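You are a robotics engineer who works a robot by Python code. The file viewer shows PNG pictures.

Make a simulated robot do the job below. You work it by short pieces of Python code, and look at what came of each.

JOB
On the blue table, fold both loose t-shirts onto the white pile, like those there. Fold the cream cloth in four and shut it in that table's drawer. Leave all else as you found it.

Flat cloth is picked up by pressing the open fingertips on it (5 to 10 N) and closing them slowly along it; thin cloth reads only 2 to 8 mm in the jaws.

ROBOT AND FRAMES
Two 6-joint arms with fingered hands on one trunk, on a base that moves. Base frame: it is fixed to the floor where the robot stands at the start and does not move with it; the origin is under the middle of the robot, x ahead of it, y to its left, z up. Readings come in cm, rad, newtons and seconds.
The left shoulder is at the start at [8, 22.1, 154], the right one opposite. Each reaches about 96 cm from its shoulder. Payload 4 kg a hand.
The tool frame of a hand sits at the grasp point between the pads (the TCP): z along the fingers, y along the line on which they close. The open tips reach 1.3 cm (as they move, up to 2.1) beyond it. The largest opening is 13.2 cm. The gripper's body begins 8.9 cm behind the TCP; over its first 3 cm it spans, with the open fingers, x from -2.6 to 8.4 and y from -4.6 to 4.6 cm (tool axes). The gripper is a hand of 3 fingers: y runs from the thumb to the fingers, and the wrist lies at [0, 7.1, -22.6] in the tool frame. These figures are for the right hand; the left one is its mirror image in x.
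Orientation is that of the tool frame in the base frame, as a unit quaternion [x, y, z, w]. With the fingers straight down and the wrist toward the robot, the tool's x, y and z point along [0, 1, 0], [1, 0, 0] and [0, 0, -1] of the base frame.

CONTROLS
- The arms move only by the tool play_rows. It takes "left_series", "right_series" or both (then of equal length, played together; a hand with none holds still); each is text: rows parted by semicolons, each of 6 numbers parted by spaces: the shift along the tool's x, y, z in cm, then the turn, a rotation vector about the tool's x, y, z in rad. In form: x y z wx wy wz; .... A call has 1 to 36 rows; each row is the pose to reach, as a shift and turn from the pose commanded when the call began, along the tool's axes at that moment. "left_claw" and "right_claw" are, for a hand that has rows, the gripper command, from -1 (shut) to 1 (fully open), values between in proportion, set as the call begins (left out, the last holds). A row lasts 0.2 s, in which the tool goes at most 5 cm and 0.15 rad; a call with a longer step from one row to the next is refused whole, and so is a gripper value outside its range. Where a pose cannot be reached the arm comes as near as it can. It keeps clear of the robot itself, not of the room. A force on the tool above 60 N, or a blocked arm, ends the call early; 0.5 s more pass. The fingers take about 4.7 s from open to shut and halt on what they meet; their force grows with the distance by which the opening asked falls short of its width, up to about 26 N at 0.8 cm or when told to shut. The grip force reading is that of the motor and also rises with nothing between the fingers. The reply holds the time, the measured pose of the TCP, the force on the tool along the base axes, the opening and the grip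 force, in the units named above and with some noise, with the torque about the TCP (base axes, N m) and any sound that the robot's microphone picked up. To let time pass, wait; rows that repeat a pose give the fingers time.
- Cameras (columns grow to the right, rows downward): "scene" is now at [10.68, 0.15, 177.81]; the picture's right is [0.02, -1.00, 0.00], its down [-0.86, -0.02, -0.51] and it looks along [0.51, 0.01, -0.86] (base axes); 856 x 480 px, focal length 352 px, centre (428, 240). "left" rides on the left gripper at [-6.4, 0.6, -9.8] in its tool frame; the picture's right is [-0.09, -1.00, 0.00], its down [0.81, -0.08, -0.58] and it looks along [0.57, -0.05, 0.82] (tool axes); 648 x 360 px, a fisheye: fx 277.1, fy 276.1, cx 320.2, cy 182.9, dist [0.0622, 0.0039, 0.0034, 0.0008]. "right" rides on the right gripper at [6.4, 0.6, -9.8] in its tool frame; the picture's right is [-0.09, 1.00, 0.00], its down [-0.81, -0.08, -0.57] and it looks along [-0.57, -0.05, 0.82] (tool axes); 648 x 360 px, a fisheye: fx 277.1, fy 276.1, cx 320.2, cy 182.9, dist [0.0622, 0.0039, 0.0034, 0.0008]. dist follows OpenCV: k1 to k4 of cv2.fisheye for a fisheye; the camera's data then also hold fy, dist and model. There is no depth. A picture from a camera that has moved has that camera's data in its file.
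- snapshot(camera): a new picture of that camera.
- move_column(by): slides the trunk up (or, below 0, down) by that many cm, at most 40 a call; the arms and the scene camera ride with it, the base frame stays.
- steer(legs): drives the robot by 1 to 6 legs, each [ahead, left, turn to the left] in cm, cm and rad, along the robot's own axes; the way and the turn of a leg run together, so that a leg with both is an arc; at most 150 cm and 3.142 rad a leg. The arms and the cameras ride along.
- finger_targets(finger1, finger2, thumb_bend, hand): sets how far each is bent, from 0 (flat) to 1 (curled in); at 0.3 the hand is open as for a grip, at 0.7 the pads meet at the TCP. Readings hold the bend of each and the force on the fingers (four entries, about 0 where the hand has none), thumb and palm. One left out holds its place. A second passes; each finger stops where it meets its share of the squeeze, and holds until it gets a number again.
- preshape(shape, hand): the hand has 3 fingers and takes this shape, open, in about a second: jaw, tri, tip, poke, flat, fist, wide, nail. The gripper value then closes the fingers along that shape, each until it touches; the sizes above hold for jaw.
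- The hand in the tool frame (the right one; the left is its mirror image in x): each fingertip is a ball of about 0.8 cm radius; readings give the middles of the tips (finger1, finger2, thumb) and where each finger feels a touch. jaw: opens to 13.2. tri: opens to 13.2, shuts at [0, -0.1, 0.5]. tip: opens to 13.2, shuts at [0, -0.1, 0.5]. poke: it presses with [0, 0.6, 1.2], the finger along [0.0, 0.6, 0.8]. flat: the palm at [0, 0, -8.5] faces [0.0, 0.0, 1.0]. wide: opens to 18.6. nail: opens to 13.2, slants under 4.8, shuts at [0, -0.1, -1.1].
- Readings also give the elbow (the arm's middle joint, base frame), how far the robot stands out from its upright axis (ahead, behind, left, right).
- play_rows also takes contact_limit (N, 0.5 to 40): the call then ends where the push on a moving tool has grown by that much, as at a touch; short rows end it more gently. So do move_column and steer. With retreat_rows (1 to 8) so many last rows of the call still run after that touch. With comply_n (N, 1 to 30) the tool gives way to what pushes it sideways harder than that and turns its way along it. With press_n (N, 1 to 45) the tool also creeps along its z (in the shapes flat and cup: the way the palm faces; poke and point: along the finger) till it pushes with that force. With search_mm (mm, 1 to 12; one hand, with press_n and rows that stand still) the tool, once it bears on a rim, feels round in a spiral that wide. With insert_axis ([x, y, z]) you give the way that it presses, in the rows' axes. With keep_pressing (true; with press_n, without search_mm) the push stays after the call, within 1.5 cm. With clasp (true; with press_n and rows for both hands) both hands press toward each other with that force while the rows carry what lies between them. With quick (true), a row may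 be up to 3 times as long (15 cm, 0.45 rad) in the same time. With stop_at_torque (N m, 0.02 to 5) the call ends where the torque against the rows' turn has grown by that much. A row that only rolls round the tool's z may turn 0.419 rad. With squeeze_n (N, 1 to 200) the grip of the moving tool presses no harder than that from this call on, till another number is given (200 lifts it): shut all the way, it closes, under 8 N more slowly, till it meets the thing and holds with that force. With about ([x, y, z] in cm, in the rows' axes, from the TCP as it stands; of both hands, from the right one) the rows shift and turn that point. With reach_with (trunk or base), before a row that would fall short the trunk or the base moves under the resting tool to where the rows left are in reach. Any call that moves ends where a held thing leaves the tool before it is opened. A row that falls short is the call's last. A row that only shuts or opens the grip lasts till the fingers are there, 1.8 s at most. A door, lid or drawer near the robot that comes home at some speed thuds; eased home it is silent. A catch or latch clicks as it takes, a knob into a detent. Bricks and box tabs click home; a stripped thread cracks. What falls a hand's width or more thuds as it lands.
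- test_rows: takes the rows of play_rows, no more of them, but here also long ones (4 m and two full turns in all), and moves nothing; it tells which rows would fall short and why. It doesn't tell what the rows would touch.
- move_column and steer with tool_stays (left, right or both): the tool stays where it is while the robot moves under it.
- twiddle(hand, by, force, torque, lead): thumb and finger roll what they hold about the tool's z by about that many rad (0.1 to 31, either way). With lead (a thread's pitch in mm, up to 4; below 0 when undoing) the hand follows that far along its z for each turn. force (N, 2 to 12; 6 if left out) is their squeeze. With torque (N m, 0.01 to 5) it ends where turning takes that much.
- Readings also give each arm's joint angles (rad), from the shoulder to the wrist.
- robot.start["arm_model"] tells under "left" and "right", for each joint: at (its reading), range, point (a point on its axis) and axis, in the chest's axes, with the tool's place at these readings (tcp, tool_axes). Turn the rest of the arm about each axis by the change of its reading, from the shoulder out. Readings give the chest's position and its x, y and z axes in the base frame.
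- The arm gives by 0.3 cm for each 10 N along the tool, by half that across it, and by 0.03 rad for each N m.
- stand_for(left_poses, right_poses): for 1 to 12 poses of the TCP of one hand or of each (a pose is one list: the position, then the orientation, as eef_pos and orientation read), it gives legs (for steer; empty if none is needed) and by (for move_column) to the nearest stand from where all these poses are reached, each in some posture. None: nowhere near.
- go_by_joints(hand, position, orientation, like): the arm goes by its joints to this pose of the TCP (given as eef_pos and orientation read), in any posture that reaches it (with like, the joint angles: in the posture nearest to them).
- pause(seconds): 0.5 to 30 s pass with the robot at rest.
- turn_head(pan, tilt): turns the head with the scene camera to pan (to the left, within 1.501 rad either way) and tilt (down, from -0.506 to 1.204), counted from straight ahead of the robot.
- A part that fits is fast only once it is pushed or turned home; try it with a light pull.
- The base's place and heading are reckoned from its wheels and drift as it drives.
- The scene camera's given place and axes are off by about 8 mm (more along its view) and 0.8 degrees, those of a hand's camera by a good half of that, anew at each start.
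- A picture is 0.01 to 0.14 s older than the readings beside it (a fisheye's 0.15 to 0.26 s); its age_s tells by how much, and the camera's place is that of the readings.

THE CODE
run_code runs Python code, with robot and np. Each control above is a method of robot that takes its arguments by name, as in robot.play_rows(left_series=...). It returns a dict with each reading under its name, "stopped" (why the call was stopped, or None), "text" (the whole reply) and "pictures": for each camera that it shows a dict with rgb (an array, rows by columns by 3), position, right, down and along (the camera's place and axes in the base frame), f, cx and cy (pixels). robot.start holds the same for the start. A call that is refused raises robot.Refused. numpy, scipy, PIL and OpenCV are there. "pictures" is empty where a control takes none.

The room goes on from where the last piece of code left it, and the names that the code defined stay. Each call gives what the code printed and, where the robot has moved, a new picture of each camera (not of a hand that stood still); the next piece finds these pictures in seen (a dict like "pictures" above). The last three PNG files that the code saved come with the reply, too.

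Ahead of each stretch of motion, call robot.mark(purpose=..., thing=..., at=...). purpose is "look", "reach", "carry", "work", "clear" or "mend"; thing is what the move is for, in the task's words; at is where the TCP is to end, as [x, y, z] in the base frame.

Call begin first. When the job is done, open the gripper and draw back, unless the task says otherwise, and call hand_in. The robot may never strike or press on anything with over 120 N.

Request:
begin()

```text
The code runs in /workdir/runs/start0.
clock: 0.0
left_eef_pos: [44.65, 20.45, 82.71]
left_orientation: [0.708, 0.706, 0.0, 0.0]
left_contact_force: [0.0, 0.0, 0.0]
left_moment: [0.0, 0.0, 0.0]
left_finger_gap: 13.2
left_gripper_force: 0.1
left_shape: jaw
left_bend: [0.3, 0.3, 0.3]
left_finger forces: [0.0, 0.0, 0.1, 0.0, 0.0, 0.0]
left_fingertips: [[-1.24, 7.36, 0.58], [1.23, 7.37, 0.46], [0.0, -7.55, 0.41]]
left_joint angles: [-0.038, 0.209, 0.0, 1.093, 0.026, -1.998, 0.038]
left_elbow: [19.5, 21.6, 118.1]
right_eef_pos: [45.62, -18.14, 82.68]
right_orientation: [0.707, 0.707, -0.001, -0.001]
right_contact_force: [0.0, 0.0, 0.0]
right_moment: [0.0, 0.0, 0.0]
right_finger_gap: 13.2
right_gripper_force: 0.1
right_shape: jaw
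right_bend: [0.3, 0.3, 0.3]
right_finger forces: [0.1, 0.0, 0.0, 0.0, 0.0, 0.0]
right_fingertips: [[1.19, 7.38, 0.5], [-1.2, 7.35, 0.48], [0.01, -7.48, 0.44]]
right_joint angles: [-0.087, 0.248, 0.0, 1.04, 0.063, -1.981, 0.093]
right_elbow: [20.8, -21.0, 118.6]
trunk travel left (down, up): [-79.3, 4.7]
robot x, y, heading: [0.55, -0.26, -0.001]
stands out: [58.0, 29.0, 30.0, 30.0]
chest position: [0.36, 0.01, 153.99]
chest axes: [[1.0, 0.0, -0.0024], [0.0, 1.0, -0.0001], [0.0024, 0.0001, 1.0]]
head pan, tilt: [0.019, 1.037]
at 0 s; pictures: scene, right, left
```

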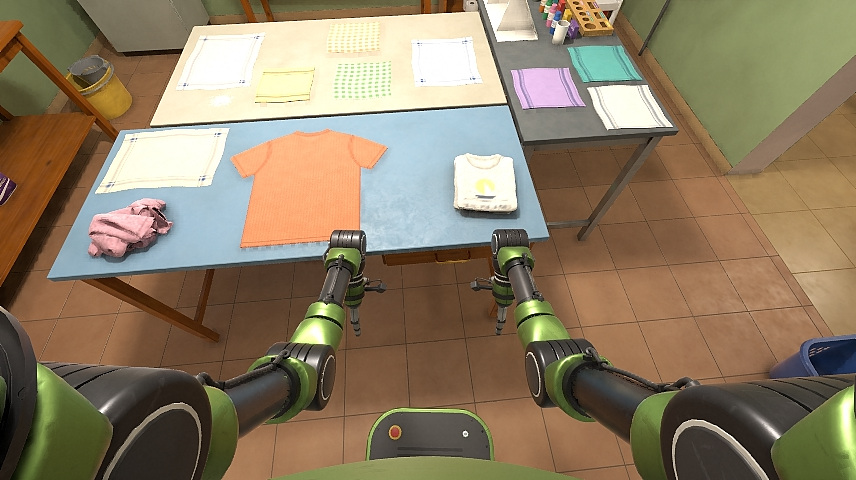

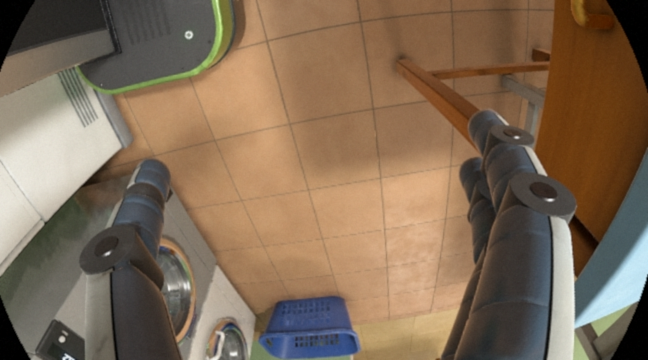

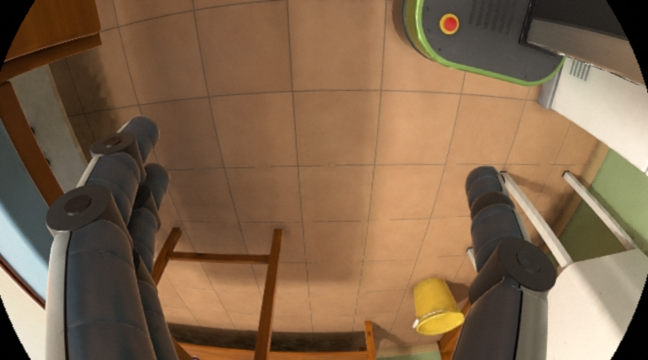

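```python
from PIL import Image
import cv2, os, json
print(os.getcwd())
S=robot.start
print(S.keys())
p=S['pictures']['scene']
print({k:v for k,v in p.items() if k!='rgb'})
def crop(p,x0,y0,x1,y1,s,name):
    im=Image.fromarray(p['rgb']).crop((x0,y0,x1,y1)).resize((int((x1-x0)*s),int((y1-y0)*s)),Image.LANCZOS); im.save(name)
crop(p,30,100,420,300,3.5,'a.png')
crop(p,360,110,600,300,5,'b.png')
print(S['arm_model'])
```

```text
/workdir/runs/start0
dict_keys(['stopped', 'text', 'clock', 'left_eef_pos', 'left_orientation', 'left_contact_force', 'left_moment', 'left_finger_gap', 'left_gripper_force', 'left_shape', 'left_bend', 'left_finger forces', 'left_fingertips', 'left_joint angles', 'left_elbow', 'right_eef_pos', 'right_orientation', 'right_contact_force', 'right_moment', 'right_finger_gap', 'right_gripper_force', 'right_shape', 'right_bend', 'right_finger forces', 'right_fingertips', 'right_joint angles', 'right_elbow', 'trunk travel left (down, up)', 'robot x, y, heading', 'stands out', 'chest position', 'chest axes', 'head pan, tilt', 'pictures', 'arm_model'])
{'position': array([1.0680e+01, 1.5000e-01, 1.7781e+02]), 'right': array([ 0.0199, -0.9998,  0.    ]), 'down': array([-0.8619, -0.0171, -0.5068]), 'along': array([ 0.5067,  0.0101, -0.862 ]), 'f': 352.3, 'cx': 428.0, 'cy': 240.0, 'age_s': 0.087}
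{'left': {'at': [-0.03787, 0.21014, 0.0, 1.09258, 0.02583, -1.9984, 0.03892], 'range': [[-1.8675, 1.8675], [-1.15192, 2.16421], [0.0, 0.0], [0.03491, 2.56563], [-2.86234, 2.86234], [-2.00713, 2.00713], [-3.00197, 3.00197]], 'point': [[7.61, 22.07, 10.39], [7.64, 22.07, 0.03], [10.01, 21.99, -10.96], [19.25, 21.64, -35.82], [28.8, 21.28, -42.36], [51.23, 20.43, -48.46], [46.75, 20.44, -53.84]], 'axis': [[-0.0024, -0.0001, 1.0], [-0.0378, -0.9993, -0.0001], [0.0, 0.0, 0.0], [-0.0378, -0.9993, -0.0001], [-0.9642, 0.0364, 0.2625], [-0.031, -0.9992, 0.0247], [0.6393, -0.0008, 0.7689]], 'slides': [False, False, False, False, False, False, False], 'tcp': [44.26, 20.44, -71.05], 'tool_axes': [[0.0011, 1.0, 0.0001], [1.0, -0.0011, 0.0045], [0.0045, 0.0001, -1.0]]}, 'right': {'at': [-0.08796, 0.24766, 0.0, 1.03952, 0.06213, -1.98165, 0.0918], 'range': [[-1.8675, 1.8675], [-1.15192, 2.16421], [0.0, 0.0], [0.03491, 2.56563], [-2.86234, 2.86234], [-2.00713, 2.00713], [-3.00197, 3.00197]], 'point': [[7.61, -22.09, 10.39], [7.64, -22.09, 0.03], [10.41, -21.85, -10.87], [20.54, -20.96, -35.36], [29.96, -20.13, -42.05], [52.22, -18.16, -48.5], [47.74, -18.16, -53.88]], 'axis': [[0.0024, 0.0001, -1.0], [0.0879, -0.9961, 0.0002], [0.0, 0.0, 0.0], [0.0879, -0.9961, 0.0002], [0.957, 0.0844, -0.2776], [0.0706, -0.9957, -0.0595], [-0.6402, 0.0005, -0.7682]], 'slides': [False, False, False, False, False, False, False], 'tcp': [45.23, -18.15, -71.09], 'tool_axes': [[-0.0001, 1.0, 0.0008], [1.0, 0.0001, 0.0034], [0.0034, 0.0008, -1.0]]}}
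at 0 s; pictures: a.png, b.png
```

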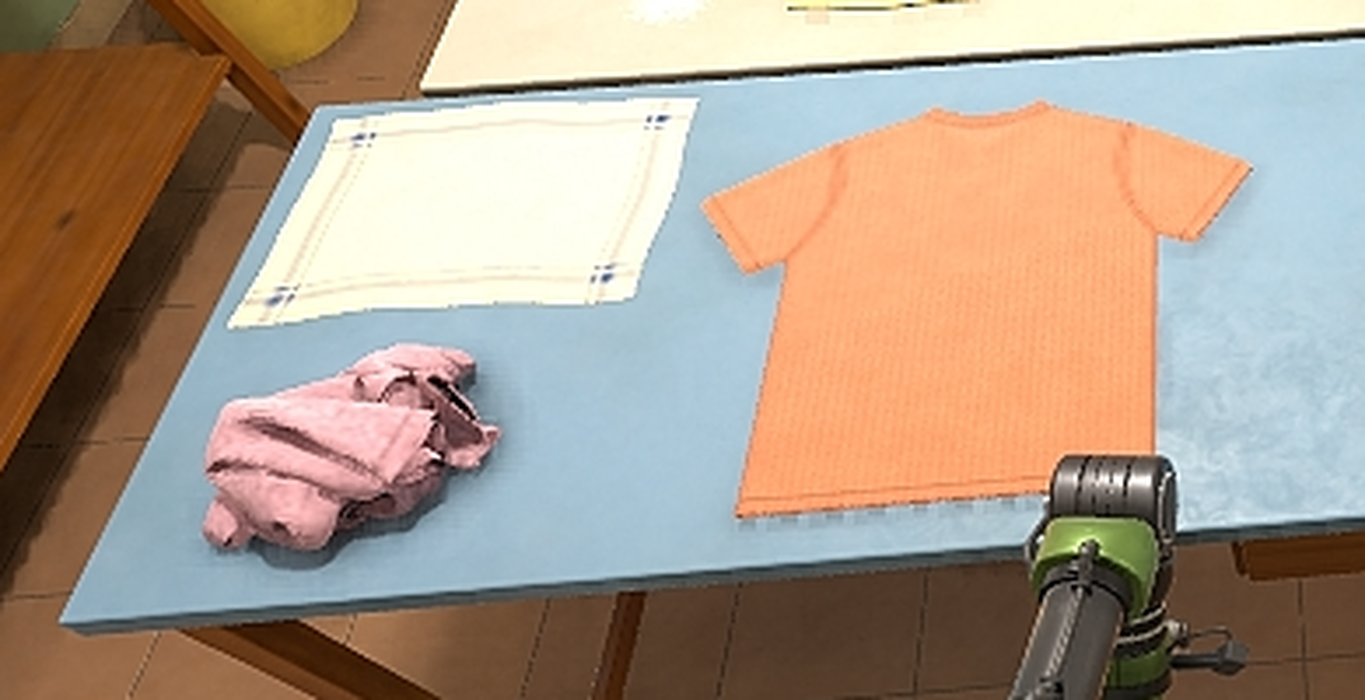

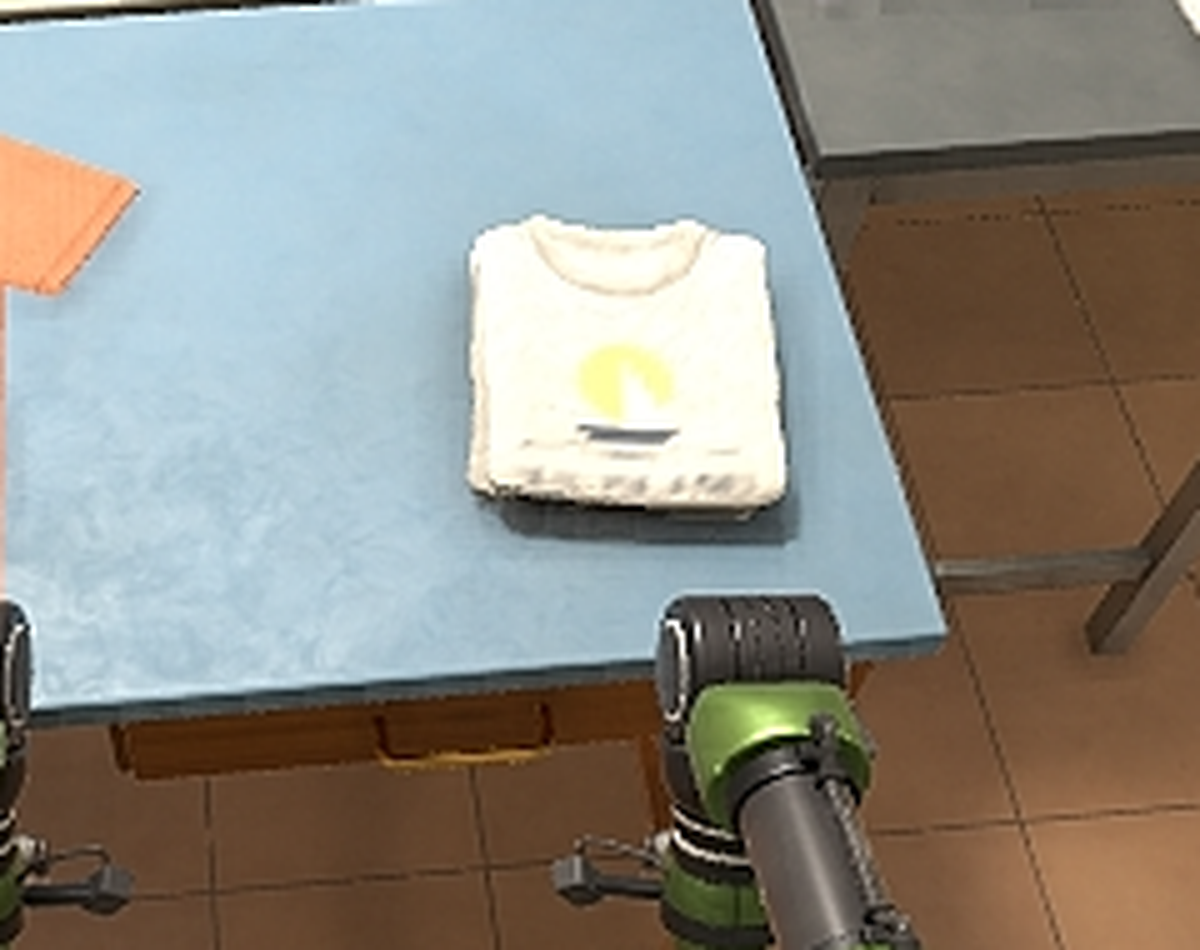

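```python
from scipy.spatial.transform import Rotation as Rot
def ray(p,u,v):
    if 'dist' in p and p.get('dist') is not None:
        K=np.array([[p['f'],0,p['cx']],[0,p.get('fy',p['f']),p['cy']],[0,0,1.]])
        x=(u-p['cx'])/p['f']; y=(v-p['cy'])/p.get('fy',p['f'])
        rd=np.hypot(x,y); k=p['dist']; th=rd
        for _ in range(20):
            f=th*(1+k[0]*th**2+k[1]*th**4+k[2]*th**6+k[3]*th**8)-rd
            df=1+3*k[0]*th**2+5*k[1]*th**4+7*k[2]*th**6+9*k[3]*th**8
            th-=f/df
        s=np.sin(th)/max(rd,1e-9)
        d=x*s*np.array(p['right'])+y*s*np.array(p['down'])+np.cos(th)*np.array(p['along'])
    else:
        d=(u-p['cx'])/p['f']*np.array(p['right'])+(v-p['cy'])/p['f']*np.array(p['down'])+np.array(p['along'])
    return np.array(p['position'],float),d/np.linalg.norm(d)
def onz(p,u,v,z):
    o,d=ray(p,u,v); return o+d*(z-o[2])/d[2]
def proj(p,X):
    X=np.atleast_2d(np.array(X,float))-np.array(p['position'])
    x=X@np.array(p['right']);y=X@np.array(p['down']);z=X@np.array(p['along'])
    if 'dist' in p and p.get('dist') is not None:
        r=np.hypot(x,y); th=np.arctan2(r,z); k=p['dist']
        rd=th*(1+k[0]*th**2+k[1]*th**4+k[2]*th**6+k[3]*th**8)
        return np.stack([p['cx']+p['f']*rd*x/np.maximum(r,1e-9),p['cy']+p.get('fy',p['f'])*rd*y/np.maximum(r,1e-9)],1)
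    return np.stack([p['cx']+p['f']*x/z,p['cy']+p['f']*y/z],1)
def tri(*obs):
    A=np.zeros((3,3));b=np.zeros(3);rs=[]
    for p,u,v in obs:
        o,d=ray(p,u,v);M=np.eye(3)-np.outer(d,d);A+=M;b+=M@o;rs.append((o,d))
    X=np.linalg.solve(A,b)
    return X,[float(np.linalg.norm(np.cross(X-o,d))) for o,d in rs]
P0=S['pictures']
print({k:v for k,v in P0['right'].items() if k!='rgb'})
print({k:v for k,v in P0['left'].items() if k!='rgb'})
crop(P0['right'],380,0,648,360,3,'a.png')
crop(P0['left'],0,0,300,360,3,'b.png')
crop(P0['scene'],370,220,570,290,7,'c.png')
```

```text
{'position': array([ 46.31, -11.81,  92.52]), 'right': array([ 0.9957, -0.0926, -0.001 ]), 'down': array([-0.0751, -0.8138,  0.5764]), 'along': array([-0.0541, -0.5738, -0.8172]), 'f': 277.1, 'cx': 320.2, 'cy': 182.9, 'fy': 276.1, 'dist': array([0.0622, 0.0039, 0.0034, 0.0008]), 'model': 'fisheye', 'age_s': 0.196}
{'position': array([45.17, 14.07, 92.55]), 'right': array([-9.958e-01, -9.150e-02,  2.000e-04]), 'down': array([-0.0748,  0.8158,  0.5734]), 'along': array([-0.0526,  0.571 , -0.8193]), 'f': 277.1, 'cx': 320.2, 'cy': 182.9, 'fy': 276.1, 'dist': array([0.0622, 0.0039, 0.0034, 0.0008]), 'model': 'fisheye', 'age_s': 0.241}
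at 0 s; pictures: a.png, b.png, c.png
```

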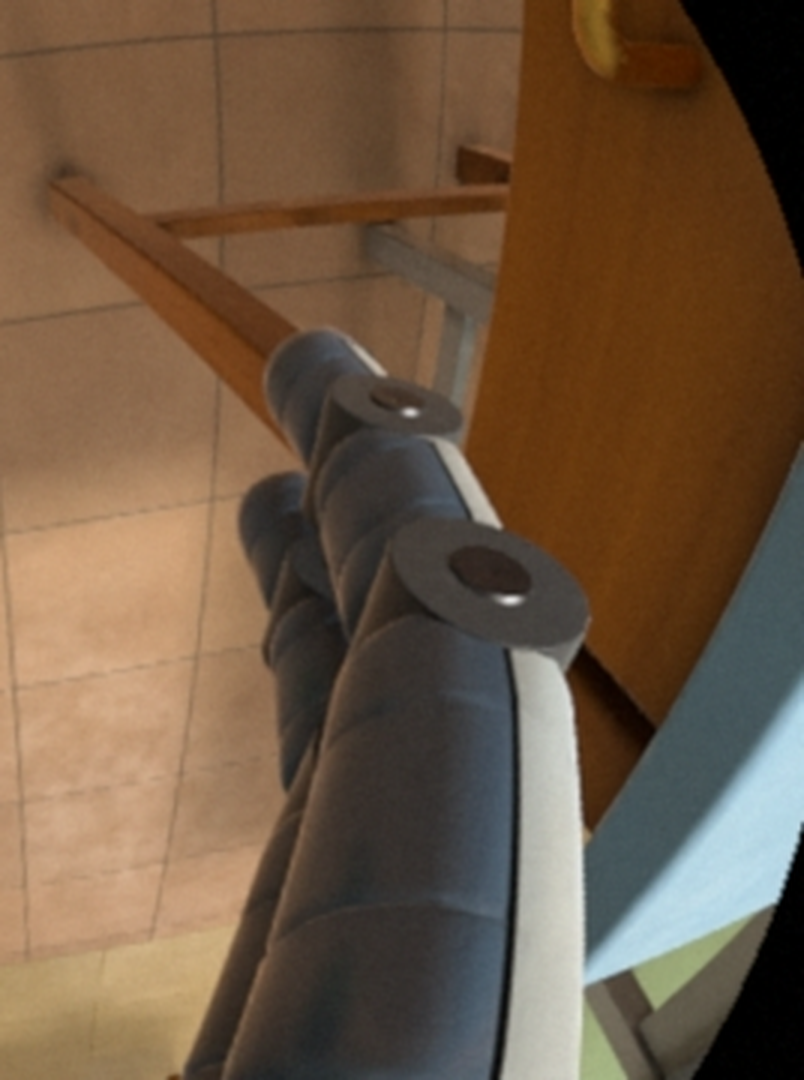

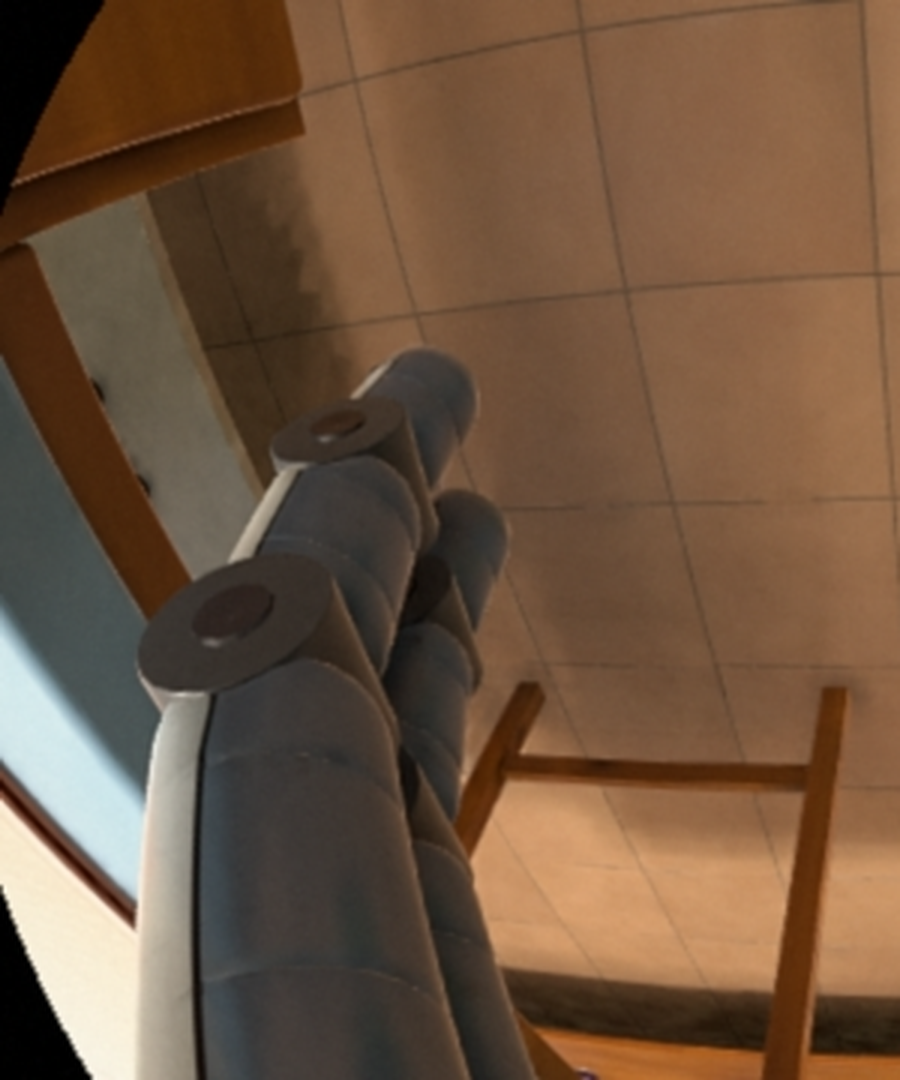

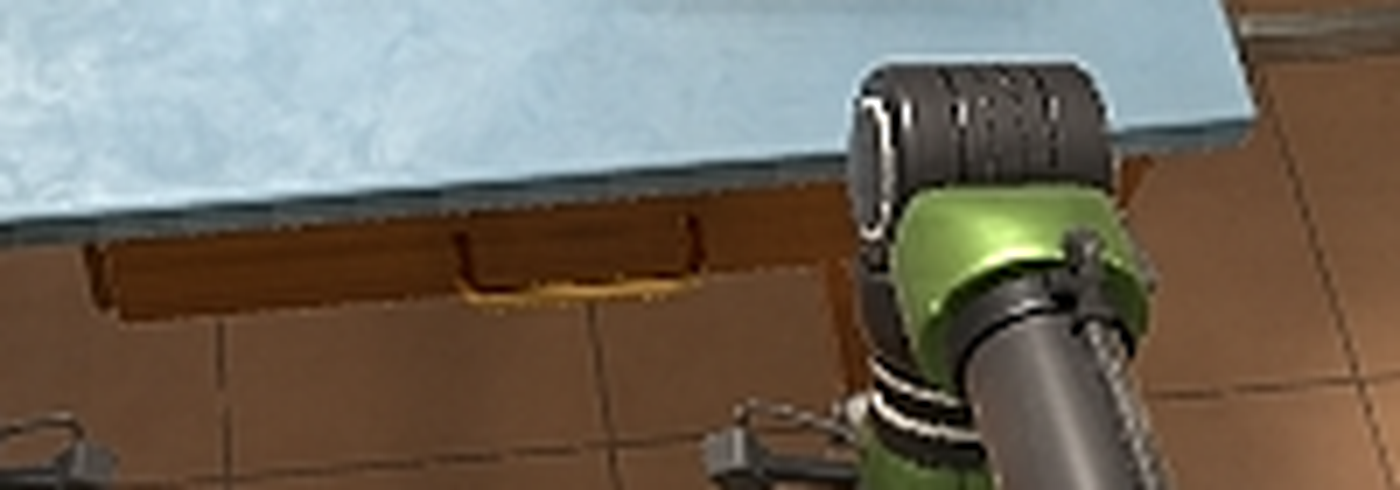

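```python
sc=P0['scene']
np.set_printoptions(precision=2,suppress=True,linewidth=160)
o,d1=ray(sc,30+61/3.5-.5,100+622/3.5-.5); _,d2=ray(sc,370+1256/7-.5,220+114/7-.5)
n=np.cross(d1,d2)
for cam,u,v in [('right',380+600/3,940/3),('right',380+700/3,805/3),('right',380+790/3,690/3),('left',10/3,612/3),('left',70/3,710/3),('left',135/3,798/3)]:
    oo,dd=ray(P0[cam],u,v); t=n@(o-oo)/(n@dd); print(cam,oo+t*dd)
print('corner',tri((sc,370+1256/7-.5,220+114/7-.5),(P0['right'],380+585/3,980/3)))
print('handle R front',tri((sc,370+697/7-.5,220+277/7-.5),(P0['right'],380+603/3,62/3)))
print('handle R root',tri((sc,370+692/7-.5,220+215/7-.5),(P0['right'],380+697/3,68/3)))
print('drawer L bottom',tri((sc,370+122/7-.5,220+321/7-.5),(P0['left'],300/3,95/3)))
```

```text
right [ 66.92 -32.71  85.34]
right [ 66.37 -26.61  85.07]
right [ 65.7  -22.31  85.37]
left [60.39 21.46 85.87]
left [60.04 23.48 86.07]
left [59.72 25.65 86.19]
corner (array([ 67.59, -35.5 ,  85.49]), [0.4638096720250693, 0.4638096720250675])
handle R front (array([ 63.  , -11.82,  77.03]), [0.19931063528127166, 0.19931063528126403])
handle R root (array([ 66.2 , -11.6 ,  77.06]), [0.31213651256038427, 0.31213651256038694])
drawer L bottom (array([62.94, 15.09, 71.76]), [0.1404731914456535, 0.14047319144565734])
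at 0 s; pictures: none, as the robot has not moved
```

```python
ZT=85.5
def ortho(p,x0,x1,y0,y1,z=None,s=8,name=None,grid=10,T=None):
    # picture: up=+x, left=+y  ; T: optional (origin, yaw) frame
    z=ZT if z is None else z
    H=int((x1-x0)*s);W=int((y1-y0)*s)
    xs=x1-(np.arange(H)+.5)/s; ys=y1-(np.arange(W)+.5)/s
    X,Y=np.meshgrid(xs,ys,indexing='ij')
    pts=np.stack([X.ravel(),Y.ravel(),np.full(X.size,z)],1)
    if T is not None: pts=T(pts)
    uv=proj(p,pts).astype(np.float32)
    im=cv2.remap(np.ascontiguousarray(p['rgb']),uv[:,0].reshape(H,W),uv[:,1].reshape(H,W),cv2.INTER_CUBIC)
    if grid:
        ov=im.copy()
        for x in np.arange(np.ceil(x0/grid)*grid,x1,grid):
            r=int((x1-x)*s); cv2.line(ov,(0,r),(W,r),(0,0,0),1)
        for y in np.arange(np.ceil(y0/grid)*grid,y1,grid):
            c=int((y1-y)*s); cv2.line(ov,(c,0),(c,H),(0,0,0),1)
        im=cv2.addWeighted(im,.75,ov,.25,0)
        for x in np.arange(np.ceil(x0/grid)*grid,x1,grid):
            r=int((x1-x)*s); cv2.putText(im,'%d'%x,(2,r-2),0,.45,(255,0,0),1)
        for y in np.arange(np.ceil(y0/grid)*grid,y1,grid):
            c=int((y1-y)*s); cv2.putText(im,'%d'%y,(c+2,12),0,.45,(255,0,0),1)
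    if name: Image.fromarray(im).save(name)
    return im
ortho(sc,40,130,-50,125,name='a.png',s=8)
for nm,(u,v) in dict(FL=(47,277.3),FR=(549,236),BL=(120,130),BR=(510,106)).items(): print(nm,onz(sc,u,v,ZT))
```

```text
FL [ 50.39 109.99  85.5 ]
FR [ 67.1  -35.76  85.5 ]
BL [110.16 116.83  85.5 ]
BR [126.43 -29.66  85.5 ]
at 0 s; pictures: a.png
```

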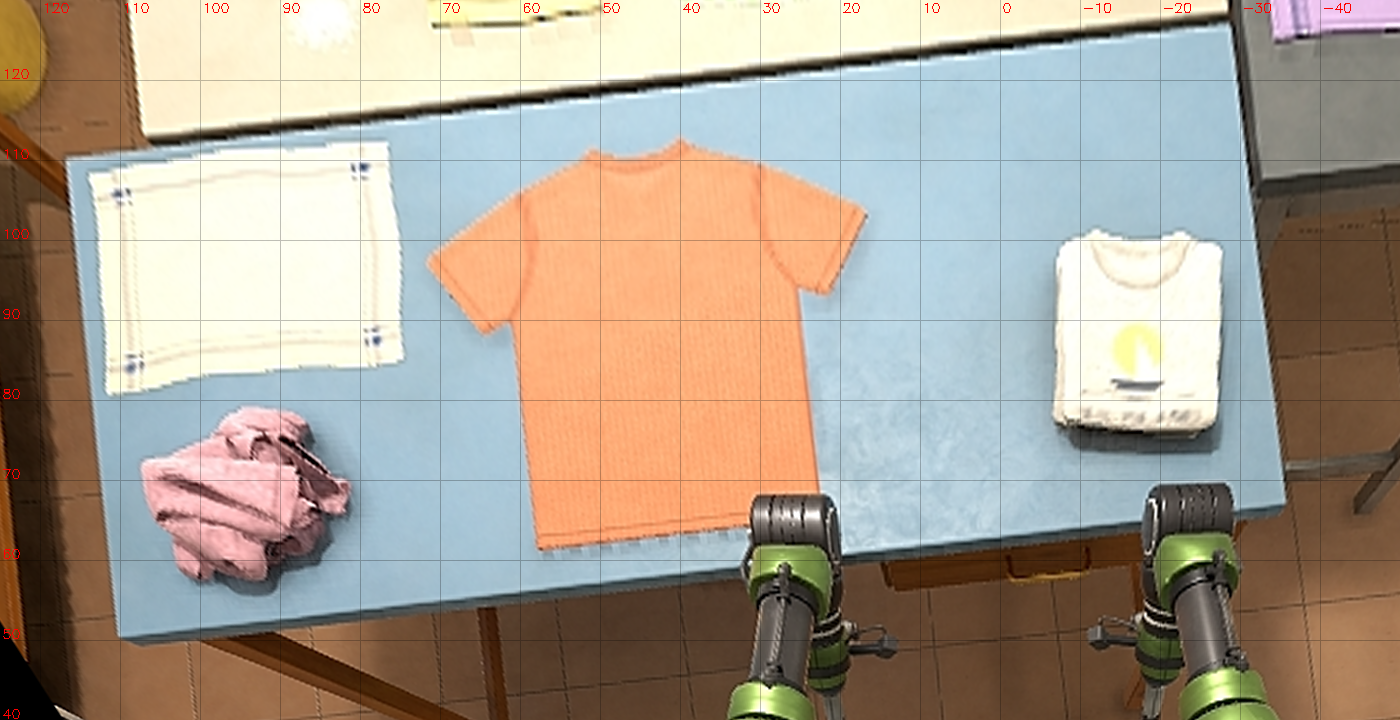

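```python
TF=dict(o=np.array([67.1,-35.76]),a=0.113)
def t2b(P):
    P=np.array(P,float);c,s=np.cos(TF['a']),np.sin(TF['a']);Q=P.copy()
    Q[...,0]=TF['o'][0]+c*P[...,0]-s*P[...,1];Q[...,1]=TF['o'][1]+s*P[...,0]+c*P[...,1];return Q
def b2t(P):
    P=np.array(P,float);c,s=np.cos(TF['a']),np.sin(TF['a']);Q=P.copy()
    dx=P[...,0]-TF['o'][0];dy=P[...,1]-TF['o'][1]
    Q[...,0]=c*dx+s*dy;Q[...,1]=-s*dx+c*dy;return Q
ortho(sc,-10,65,-5,155,name='a.png',s=9,T=t2b)
for nm,(u,v,z) in dict(legFL=(215,339,0),basefront=(430,408,25),basefront0=(430,408,15),chest=(430,458,150)).items(): print(nm,onz(sc,u,v,z),b2t(onz(sc,u,v,z)))
print('legFR',b2t(onz(P0['right'],401,63,0)))
print('legFL',b2t(onz(P0['left'],278,230,0)),b2t(onz(P0['left'],177,229,0)))
print('base front',tri((sc,465,433.5),(P0['right'],189,35)),tri((sc,394,432),(P0['left'],449,23)))
print('column',onz(P0['right'],118,52,25),onz(P0['right'],108,0,25),onz(P0['left'],520,43,25))
print('robot',b2t([0.55,-0.26,0]))
AM=S['arm_model']
def fk(side,q,full=False):
    m=AM[side];R=np.eye(3);t=np.zeros(3);pts=[];axs=[]
    for i in range(7):
        p=np.array(m['point'][i]);a=np.array(m['axis'][i])
        pts.append(R@p+t);axs.append(R@a)
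        if i==2: continue
        a=a/np.linalg.norm(a);th=q[i]-m['at'][i]
        K=np.array([[0,-a[2],a[1]],[a[2],0,-a[0]],[-a[1],a[0],0]])
        Ri=np.eye(3)+np.sin(th)*K+(1-np.cos(th))*K@K
        t=R@(p-Ri@p)+t;R=R@Ri
    P=R@np.array(m['tcp'])+t;Rt=R@np.array(m['tool_axes']).T
    return (P,Rt,np.array(pts),np.array(axs)) if full else (P,Rt)
def ik(side,P,Rt,q0,it=60):
    m=AM[side];lo=np.array(m['range'])[:,0];hi=np.array(m['range'])[:,1];q=np.array(q0,float)
    for _ in range(it):
        p,R,pts,axs=fk(side,q,True)
        e=np.r_[P-p,20*Rot.from_matrix(Rt@R.T).as_rotvec()]
        if np.linalg.norm(e)<.02:break
        J=np.vstack([np.cross(axs,p-pts).T,20*axs.T]);J[:,2]=0
        dq=J.T@np.linalg.solve(J@J.T+1.0*np.eye(6),e)
        dq*=min(1,.4/max(np.abs(dq).max(),1e-9))
        q=np.clip(q+dq,lo,hi)
    return q,np.linalg.norm(e)
def Rtool(yaw,tilt=0,tdir=0):
    # yaw: direction of tool y in the plane; fingers lean by tilt toward direction tdir
    y=np.array([np.cos(yaw),np.sin(yaw),0]);z=np.array([0,0,-1.]);R=np.stack([np.cross(y,z),y,z],1)
    ax=np.cross(z,[np.cos(tdir),np.sin(tdir),0])
    return Rot.from_rotvec(ax*tilt).as_matrix()@R
print(fk('left',S['left_joint angles']))
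```

```text
legFL [ 55.37 108.1    0.  ] [  4.57 144.26   0.  ]
basefront [23.94 -0.37 25.  ] [-38.89  40.03  25.  ]
basefront0 [24.81 -0.4  15.  ] [-38.03  39.9   15.  ]
chest [ 10.05   0.   150.  ] [-52.65  41.97 150.  ]
legFR [4.84 4.63 0.  ]
legFL [  5.63 143.46   0.  ] [ 58.5  143.85   0.  ]
base front (array([ 15.42, -13.16,  27.31]), [0.45753057754204574, 0.4575305775420477]) (array([15.43, 12.6 , 26.96]), [0.45485392475812364, 0.454853924758126])
column [ -7.51 -11.93  25.  ] [-6.05  1.91 25.  ] [-6.92 11.94 25.  ]
robot [-62.12  42.78   0.  ]
(array([ 44.2 ,  20.43, -71.08]), array([[ 0.,  1.,  0.],
       [ 1., -0., -0.],
       [-0.,  0., -1.]]))
at 0 s; pictures: a.png
```

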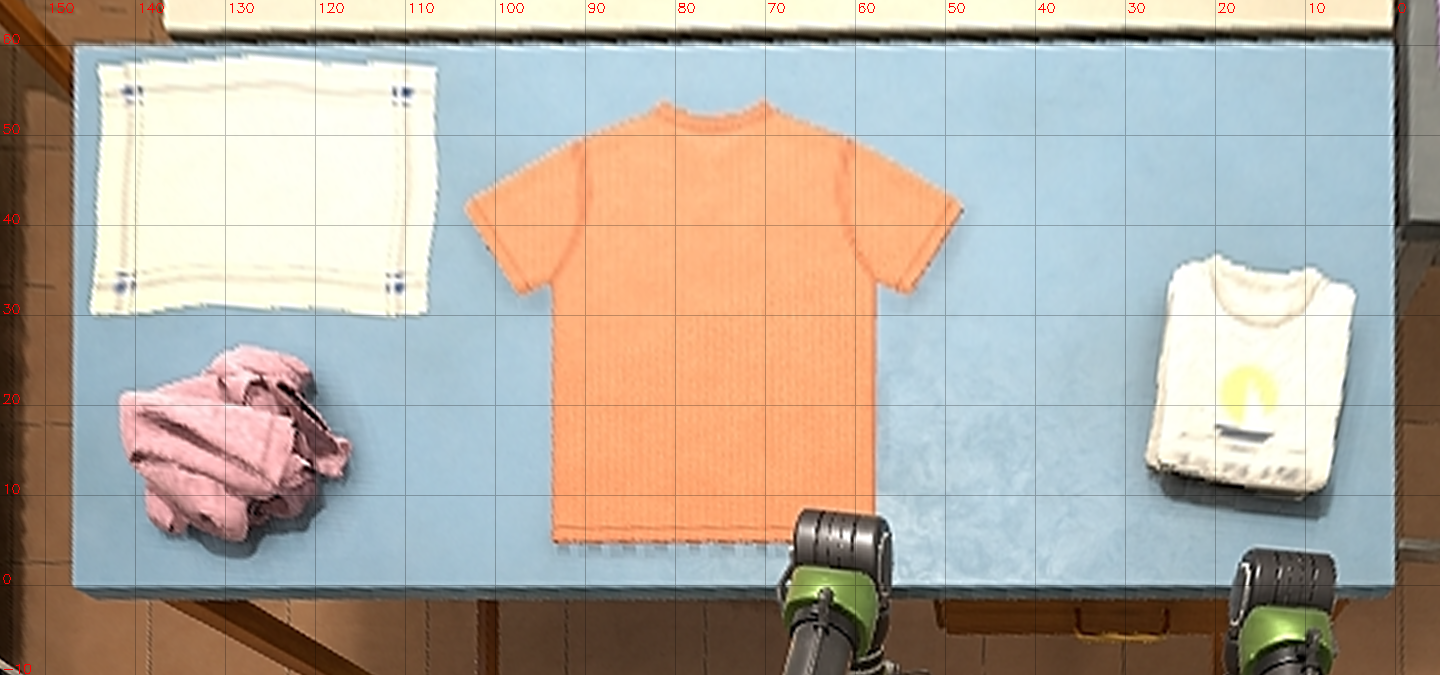

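```python
def solve(side,Pt,R,stand,H,q0=None):
    # Pt,R in table frame; stand=(u,v,psi)
    Rz=Rot.from_rotvec([0,0,stand[2]]).as_matrix()
    P=Rz.T@(np.array(Pt,float)-[stand[0],stand[1],H]);Rl=Rz.T@R
    sg=1 if side=='left' else -1
    seeds=[q0] if q0 is not None else [[0,.5,0,1.1,r,-1.4,w] for r in (0,.7,-.7) for w in (0,1.5,-1.5,2.8,-2.8)]
    best=None
    for s in seeds:
        q,e=ik(side,P,Rl,s)
        if best is None or e<best[1]-.01: best=(q,e)
        if e<.05:break
    return best
pi=np.pi
for D,H in [(24,135),(26,138),(22,140)]:
    st=(-D,75.6,0);print('D,H',D,H)
    for side,P,yaw in [('left',(38,99,87),pi/2),('left',(38,71,88),pi/2),('right',(7,92,87),-pi/2),('right',(7,78,88),-pi/2),
                   ('left',(7,83,87),0),('left',(52,83,89),0),('left',(7,83,87),2.6),('left',(52,83,89),2.6),('left',(52,83,89),pi),('left',(50,83,87),pi/2)]:
        q,e=solve(side,P,Rtool(yaw),st,H)
        print(side,P,round(yaw,2),q,round(e,2),'elbow',fk(side,q,True)[2][3]+[-D,0,H])
```

```text
D,H 24 135
left (38, 99, 87) 1.57 [ 0.15  0.49  0.    1.36  0.73 -1.88  1.64] 0.0 elbow [  4.48  25.28 103.79]
left (38, 71, 88) 1.57 [-0.35  0.58  0.    1.24  0.65 -1.55  2.  ] 0.0 elbow [  5.96  14.04 105.74]
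right (7, 92, 87) -1.57 [-0.93  0.08  0.    1.95  0.4  -1.44  2.57] 0.0 elbow [-12.28 -16.7   97.96]
right (7, 78, 88) -1.57 [-0.64 -0.17  0.    2.24  0.54 -1.6   2.36] 0.0 elbow [-18.47 -23.73  97.44]
left (7, 83, 87) 0 [-0.32 -0.    0.    2.23  0.72 -2.01  0.95] 24.72 elbow [-12.8   20.92  97.53]
left (52, 83, 89) 0 [-0.19  0.98  0.    0.6   0.14 -2.01  0.23] 5.4 elbow [ 16.38  15.7  117.49]
left (7, 83, 87) 2.6 [-0.57 -0.44  0.    2.42 -0.02 -1.28 -3.  ] 2.46 elbow [-26.69  28.74  99.41]
left (52, 83, 89) 2.6 [-0.18  0.77  0.    0.93  0.27 -1.05  2.72] 0.0 elbow [ 12.07  17.04 110.81]
left (52, 83, 89) 3.14 [-0.24  0.76  0.    0.95 -0.17 -1.03 -2.87] 0.0 elbow [ 11.49  15.41 110.53]
left (50, 83, 87) 1.57 [-0.11  0.98  0.    0.47  0.7  -1.41  1.58] 0.0 elbow [ 16.7   18.28 117.33]
D,H 26 138
left (38, 99, 87) 1.57 [ 0.15  0.54  0.    1.19  0.71 -1.79  1.56] 0.0 elbow [  4.01  25.4  107.88]
left (38, 71, 88) 1.57 [-0.34  0.63  0.    1.06  0.66 -1.46  1.91] 0.0 elbow [  5.51  13.78 110.07]
right (7, 92, 87) -1.57 [-0.89  0.09  0.    1.85  0.43 -1.37  2.5 ] 0.0 elbow [-13.89 -16.64 101.01]
right (7, 78, 88) -1.57 [-0.6  -0.16  0.    2.14  0.56 -1.54  2.29] 0.0 elbow [-20.07 -23.33 100.4 ]
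left (7, 83, 87) 0 [-0.35 -0.01  0.    2.1   0.55 -2.01  0.78] 20.99 elbow [-15.05  20.89 100.51]
left (52, 83, 89) 0 [-0.19  0.96  0.    0.59  0.13 -2.01  0.21] 7.75 elbow [ 13.94  15.94 119.61]
left (7, 83, 87) 2.6 [-0.52 -0.41  0.    2.31  0.02 -1.2   3.  ] 2.61 elbow [-28.13  27.73 102.08]
left (52, 83, 89) 2.6 [-0.17  0.88  0.    0.65  0.31 -0.88  2.65] 0.0 elbow [ 12.46  16.79 116.99]
left (52, 83, 89) 3.14 [-0.23  0.86  0.    0.68 -0.19 -0.86 -2.84] 0.0 elbow [ 11.76  15.09 116.48]
left (50, 83, 87) 1.57 [-0.11  0.92  0.    0.54  0.69 -1.38  1.58] 2.17 elbow [ 13.53  18.49 118.27]
D,H 22 140
left (38, 99, 87) 1.57 [ 0.16  0.42  0.    1.33  0.71 -1.81  1.56] 0.0 elbow [  4.1   25.02 107.31]
left (38, 71, 88) 1.57 [-0.36  0.51  0.    1.22  0.65 -1.46  1.95] 0.0 elbow [  5.81  14.54 109.1 ]
right (7, 92, 87) -1.57 [-0.98  0.01  0.    1.87  0.39 -1.3   2.56] 0.0 elbow [-11.89 -18.58 102.59]
right (7, 78, 88) -1.57 [-0.69 -0.26  0.    2.17  0.53 -1.44  2.31] 0.0 elbow [-18.94 -25.91 102.82]
left (7, 83, 87) 0 [-0.42 -0.13  0.    2.12  0.52 -2.01  0.78] 17.37 elbow [-15.23  22.51 102.36]
left (52, 83, 89) 0 [-0.2   0.93  0.    0.58  0.14 -2.01  0.22] 5.63 elbow [ 17.32  15.74 120.63]
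left (7, 83, 87) 2.6 [-0.63 -0.52  0.    2.32 -0.06 -1.1  -3.  ] 1.0 elbow [-26.72  31.1  105.59]
left (52, 83, 89) 2.6 [-0.18  0.69  0.    0.92  0.28 -0.97  2.7 ] 0.0 elbow [ 12.16  17.23 113.7 ]
left (52, 83, 89) 3.14 [-0.24  0.68  0.    0.94 -0.19 -0.95 -2.84] 0.02 elbow [ 11.58  15.66 113.45]
left (50, 83, 87) 1.57 [-0.12  0.92  0.    0.44  0.72 -1.34  1.53] 0.0 elbow [ 17.54  18.3  120.32]
at 0 s; pictures: none, as the robot has not moved
```

```python
from scipy.spatial.transform import Slerp
from scipy.interpolate import CubicSpline, PchipInterpolator
last=dict(S)
def upd(r):
    for k,v in r.items():
        if k!='pictures': last[k]=v
    return r
def pose(side): return np.array(last[side+'_eef_pos'],float),Rot.from_quat(last[side+'_orientation']).as_matrix()
def RZ(a): return Rot.from_rotvec([0,0,a]).as_matrix()
def W(P,yaw,tilt=0,tdir=0):
    # table-frame pose -> base-frame pose
    return (t2b(np.array(P,float)),RZ(TF['a'])@Rtool(yaw,tilt,tdir))
def dense(side,wps,knots,N=400):
    p0,R0=pose(side)
    Ps=np.array([p0]+[w[0] for w in wps]);Rs=Rot.from_matrix([R0]+[w[1] for w in wps])
    s=np.linspace(0,1,N+1)
    return PchipInterpolator(knots,Ps)(s),Slerp(knots,Rs)(s)
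def plan(left=None,right=None,v=3.0,w=0.12,ease=True):
    hs={k:x for k,x in (('left',left),('right',right)) if x}
    n=len(next(iter(hs.values())));seg=np.zeros(n)
    for side,wps in hs.items():
        assert len(wps)==n
        p,R=pose(side)
        for i,(P,Q) in enumerate(wps):
            seg[i]=max(seg[i],np.linalg.norm(P-p)/v,Rot.from_matrix(R.T@Q).magnitude()/w,.05);p,R=P,Q
    kn=np.r_[0,np.cumsum(seg)];kn/=kn[-1];kn[-1]=1
    D={s:dense(s,x,kn) for s,x in hs.items()}
    c=np.zeros(400)
    for s,(P,R) in D.items():
        c=np.maximum(c,np.maximum(np.linalg.norm(np.diff(P,axis=0),axis=1)/v,(R[:-1].inv()*R[1:]).magnitude()/w))
    C=np.r_[0,np.cumsum(c+1e-9)];m=max(1,int(np.ceil(C[-1])))
    wt=np.ones(m)
    if ease and m>=3: wt=np.r_[.5,np.ones(m-1),.6,.3]
    tt=np.cumsum(wt)/wt.sum()*C[-1]
    out={}
    for s,(P,R) in D.items():
        Pi=np.stack([np.interp(tt,C,P[:,k]) for k in range(3)],1)
        Ri=Slerp(C,R)(np.clip(tt,0,C[-1])).as_matrix()
        out[s]=list(zip(Pi,Ri))
    return out
def rows(side,seq):
    p0,R0=pose(side)
    return ';'.join(' '.join('%.4f'%x for x in np.r_[R0.T@(P-p0),Rot.from_matrix(R0.T@R).as_rotvec()]) for P,R in seq)
def show(r=None):
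    r=r or last
    print('t',r.get('clock'),'stopped:',r.get('stopped'))
    for s in('left','right'):
        p,R=pose(s);Rt=RZ(-TF['a'])@R
        print(' ',s,'T',b2t(p),'yaw %.2f'%np.arctan2(Rt[1,1],Rt[0,1]),'z',Rt[:,2],'F',last[s+'_contact_force'],'gap',last[s+'_finger_gap'],'gf',last[s+'_gripper_force'],'ff',last[s+'_finger forces'])
    t=r.get('text','')
    known=set(S.keys())
    ex=[l for l in t.split('\n') if l.split(':')[0] not in known]
    if ex: print('  |',' | '.join(ex)[:600])
def test(pl):
    n=len(next(iter(pl.values())));idx=np.unique(np.linspace(0,n-1,min(n,36)).round().astype(int))
    r=robot.test_rows(**{s+'_series':rows(s,[q[i] for i in idx]) for s,q in pl.items()});print(r['text']);return r
def play(pl,claws=None,quiet=False,**kw):
    n=len(next(iter(pl.values())));k=int(np.ceil(n/36));cuts=np.linspace(0,n,k+1).round().astype(int)
    for a,b in zip(cuts[:-1],cuts[1:]):
        args={s+'_series':rows(s,q[a:b]) for s,q in pl.items()}
        if claws and a==0:
            for s,c in claws.items(): args[s+'_claw']=float(c)
        r=upd(robot.play_rows(**args,**kw))
        if r['stopped']: break
    if not quiet: show(r)
    return r
def claw(gap): return float(np.clip(gap/13.2*2-1,-1,1))
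pl=plan(left=[(np.array([42,21,100.]),Rtool(.7)),(np.array([38,23,118.]),Rtool(pi/2))],right=[(np.array([42,-21,100.]),Rtool(-.7)),(np.array([38,-23,118.]),Rtool(-pi/2))],v=3.5)
print(len(pl['left']));test(pl)
```

```text
16
left hand would fall short: row 1, 2, 3, 4, 5, 6, 7, 8, 9, 10, 11, 12, 13, 14, 15, 16 (row 1: joint 5 at its end (1 is at the shoulder); short by 1.0 cm and 0.035 rad; no clear posture reaches the last pose from here; it does with the base 0.0 cm ahead and 20.0 to the left; with reach_with the robot looks for a place from which the rows are in reach)
right hand would fall short: row 1, 2, 3, 4, 5, 6, 7, 8, 9, 10, 11, 12, 13, 14, 15, 16 (row 1: joint 5 at its end (1 is at the shoulder); short by 0.6 cm and 0.017 rad; no clear posture reaches the last pose from here; it does with the base 0.0 cm ahead and -20.0 to the left; with reach_with the robot looks for a place from which the rows are in reach)
left fingertips at the last pose, as now bent (base frame): [[39.1, 30.4, 117.6], [36.7, 30.4, 117.6], [37.9, 15.5, 117.7]]
right fingertips at the last pose, as now bent (base frame): [[39.0, -30.4, 117.5], [36.6, -30.4, 117.5], [37.8, -15.5, 117.7]]
at 0 s; pictures: scene
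```

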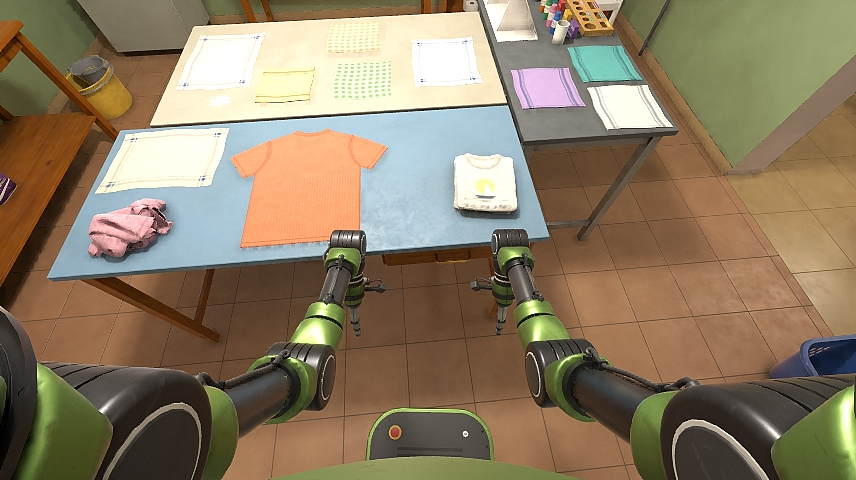

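```python
def chest():
    return np.array(last['chest position'],float),np.array(last['chest axes'],float).T
def segd(a,b,c,d):
    t=np.linspace(0,1,12)[:,None];A=a+(b-a)*t;B=c+(d-c)*t
    return np.linalg.norm(A[:,None]-B[None],axis=2).min()
def caps(side,q):
    P,R,pts,ax=fk(side,q,True);sg=1 if side=='right' else -1
    return [(pts[1],pts[3],6.5),(pts[3],pts[5],5),(pts[5],pts[6],5),(pts[6],P+R@[0,0,-10],4.5),(P+R@[0,0,-10],P,3),(P+R@[3*sg,0,-11],P+R@[7*sg,.6,-10.5],2)]
def check(pl,verbose=False,ch=None,q0=None):
    c,Rc=ch or chest();Q={}
    for s in('left','right'):
        q=np.array(q0[s] if q0 else last[s+'_joint angles']);n=len(next(iter(pl.values())))
        if s not in pl: Q[s]=[q]*n;continue
        L=[];E=[]
        for P,R in pl[s]:
            q,e=ik(s,Rc.T@(P-c),Rc.T@R,q);L.append(q);E.append(e)
        Q[s]=L;A=np.array(L);rg=np.array(AM[s]['range'])
        mg=np.minimum(A-rg[:,0],rg[:,1]-A).min(0)
        print(s,'rows',n,'maxerr %.2f@%d'%(max(E),np.argmax(E)),'margins',mg[[0,1,3,4,5,6]],'qend',A[-1],'maxdq %.2f'%(np.abs(np.diff(A,axis=0)).max() if n>1 else 0))
    d=[min(segd(a,b,c_,d_)-r-r2 for a,b,r in caps('left',ql) for c_,d_,r2 in caps('right',qr)) for ql,qr in zip(Q['left'],Q['right'])]
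    print('arm gap min %.1f@%d'%(min(d),np.argmin(d)))
    return {s:Q[s][-1] for s in Q}
pl=plan(left=[(np.array([43,21,97.]),Rtool(.7,.35,0)),(np.array([43,23,116.]),Rtool(pi/2,.45,0))],right=[(np.array([43,-21,97.]),Rtool(-.7,.35,0)),(np.array([43,-23,116.]),Rtool(-pi/2,.45,0))],v=3.5)
check(pl);test(pl);
```

```text
left rows 16 maxerr 1.86@3 margins [1.56 0.98 0.12 1.99 0.   1.42] qend [ 0.31 -0.14  0.    2.44  0.87 -1.95  1.59] maxdq 0.16
right rows 16 maxerr 1.66@3 margins [1.56 0.98 0.12 1.99 0.   1.42] qend [ 0.31 -0.14  0.    2.44  0.88 -1.95  1.59] maxdq 0.17
arm gap min 21.1@0
left hand would fall short: row 2, 3, 4, 5, 6, 7, 8, 9, 10, 11, 12, 13, 14, 15, 16 (row 2: joint 5 at its end (1 is at the shoulder); short by 2.2 cm and 0.122 rad; another posture of the arm reaches the last pose; with reach_with the robot looks for a place from which the rows are in reach)
right hand would fall short: row 2, 3, 4, 5, 6, 7, 8, 9, 10, 11, 12, 13, 14, 15, 16 (row 2: joint 5 at its end (1 is at the shoulder); short by 1.6 cm and 0.07 rad; another posture of the arm reaches the last pose; with reach_with the robot looks for a place from which the rows are in reach)
left fingertips at the last pose, as now bent (base frame): [[44.2, 30.4, 116.1], [42.0, 30.4, 115.1], [43.1, 15.5, 115.7]]
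right fingertips at the last pose, as now bent (base frame): [[44.1, -30.4, 116.1], [42.0, -30.4, 115.1], [43.0, -15.5, 115.7]]
at 0 s; pictures: scene
```

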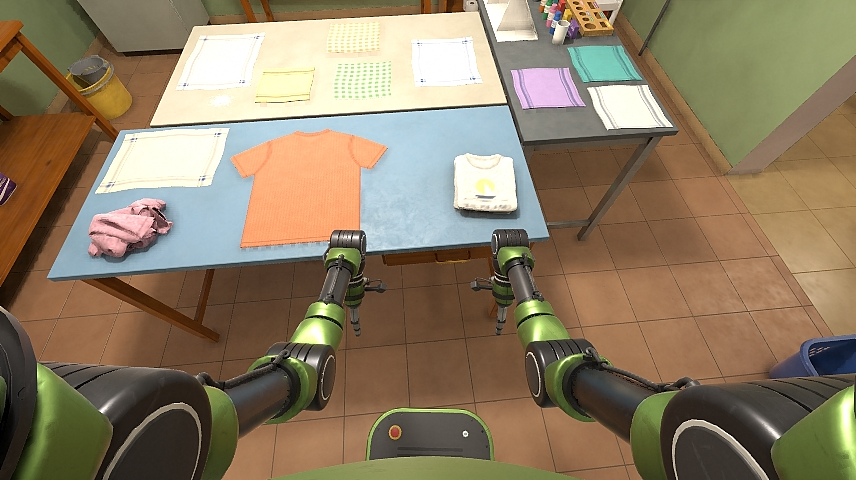

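```python
def jplan(v=3.5,w=.12,q0=None,**tg):
    # tg: side -> list of base-frame poses; interpolated in joint space
    c,Rc=chest();D={}
    for s,wps in tg.items():
        qs=[np.array(last[s+'_joint angles'],float)]
        for wp in wps:
            if len(wp)==7: qs.append(np.array(wp,float));continue
            P,R=wp
            # walk there for continuity
            q,e=ik(s,Rc.T@(P-c),Rc.T@R,qs[-1],it=150)
            if e>.1: print('jplan ik err',s,e,q)
            qs.append(q)
        qs=np.array(qs);kn=np.linspace(0,1,len(qs));qq=PchipInterpolator(kn,qs)(np.linspace(0,1,201))
        F=[fk(s,q) for q in qq];P=np.array([c+Rc@f[0] for f in F]);R=Rot.from_matrix([Rc@f[1] for f in F])
        p0,R0=pose(s);P+=np.linspace(1,0,201)[:,None]*(p0-P[0])
        D[s]=(P,R)
    cc=np.zeros(200)
    for s,(P,R) in D.items():
        cc=np.maximum(cc,np.maximum(np.linalg.norm(np.diff(P,axis=0),axis=1)/v,(R[:-1].inv()*R[1:]).magnitude()/w))
    C=np.r_[0,np.cumsum(cc+1e-9)];m=max(1,int(np.ceil(C[-1])))
    wt=np.r_[.5,np.ones(m-1),.6,.3] if m>=3 else np.ones(m);tt=np.cumsum(wt)/wt.sum()*C[-1]
    return {s:list(zip(np.stack([np.interp(tt,C,P[:,k]) for k in range(3)],1),Slerp(C,R)(np.clip(tt,0,C[-1])).as_matrix())) for s,(P,R) in D.items()}
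pl=jplan(left=[(np.array([47,22,116.]),Rtool(pi/2+.1,.5,-.3))],right=[(np.array([47,-22,116.]),Rtool(-pi/2-.1,.5,.3))])
check(pl);test(pl);print(np.array([p for p,R in pl['left']]))
```

```text
left rows 18 maxerr 0.02@17 margins [1.53 1.07 0.25 1.84 0.02 1.35] qend [ 0.34 -0.08  0.    2.32  1.02 -1.82  1.65] maxdq 0.12
right rows 18 maxerr 0.02@17 margins [1.53 1.07 0.25 1.84 0.04 1.35] qend [ 0.34 -0.08  0.    2.32  1.02 -1.82  1.65] maxdq 0.12
arm gap min 20.9@0
every row is in reach
left fingertips at the last pose, as now bent (base frame): [[47.8, 29.4, 114.8], [45.6, 29.0, 113.7], [47.5, 14.6, 117.1]]
right fingertips at the last pose, as now bent (base frame): [[47.7, -29.4, 114.8], [45.6, -29.1, 113.7], [47.4, -14.6, 117.1]]
[[ 45.31  20.56  83.22]
 [ 46.56  20.81  84.34]
 [ 47.71  21.11  85.6 ]
 [ 48.74  21.44  87.  ]
 [ 49.64  21.79  88.51]
 [ 50.41  22.15  90.16]
 [ 51.03  22.51  91.92]
 [ 51.5   22.85  93.8 ]
 [ 51.81  23.16  95.8 ]
 [ 51.95  23.41  97.92]
 [ 51.9   23.59 100.17]
 [ 51.65  23.68 102.55]
 [ 51.19  23.66 105.06]
 [ 50.49  23.49 107.73]
 [ 49.52  23.15 110.55]
 [ 48.28  22.62 113.47]
 [ 47.44  22.22 115.17]
 [ 47.    22.   116.  ]]
at 0 s; pictures: scene
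```

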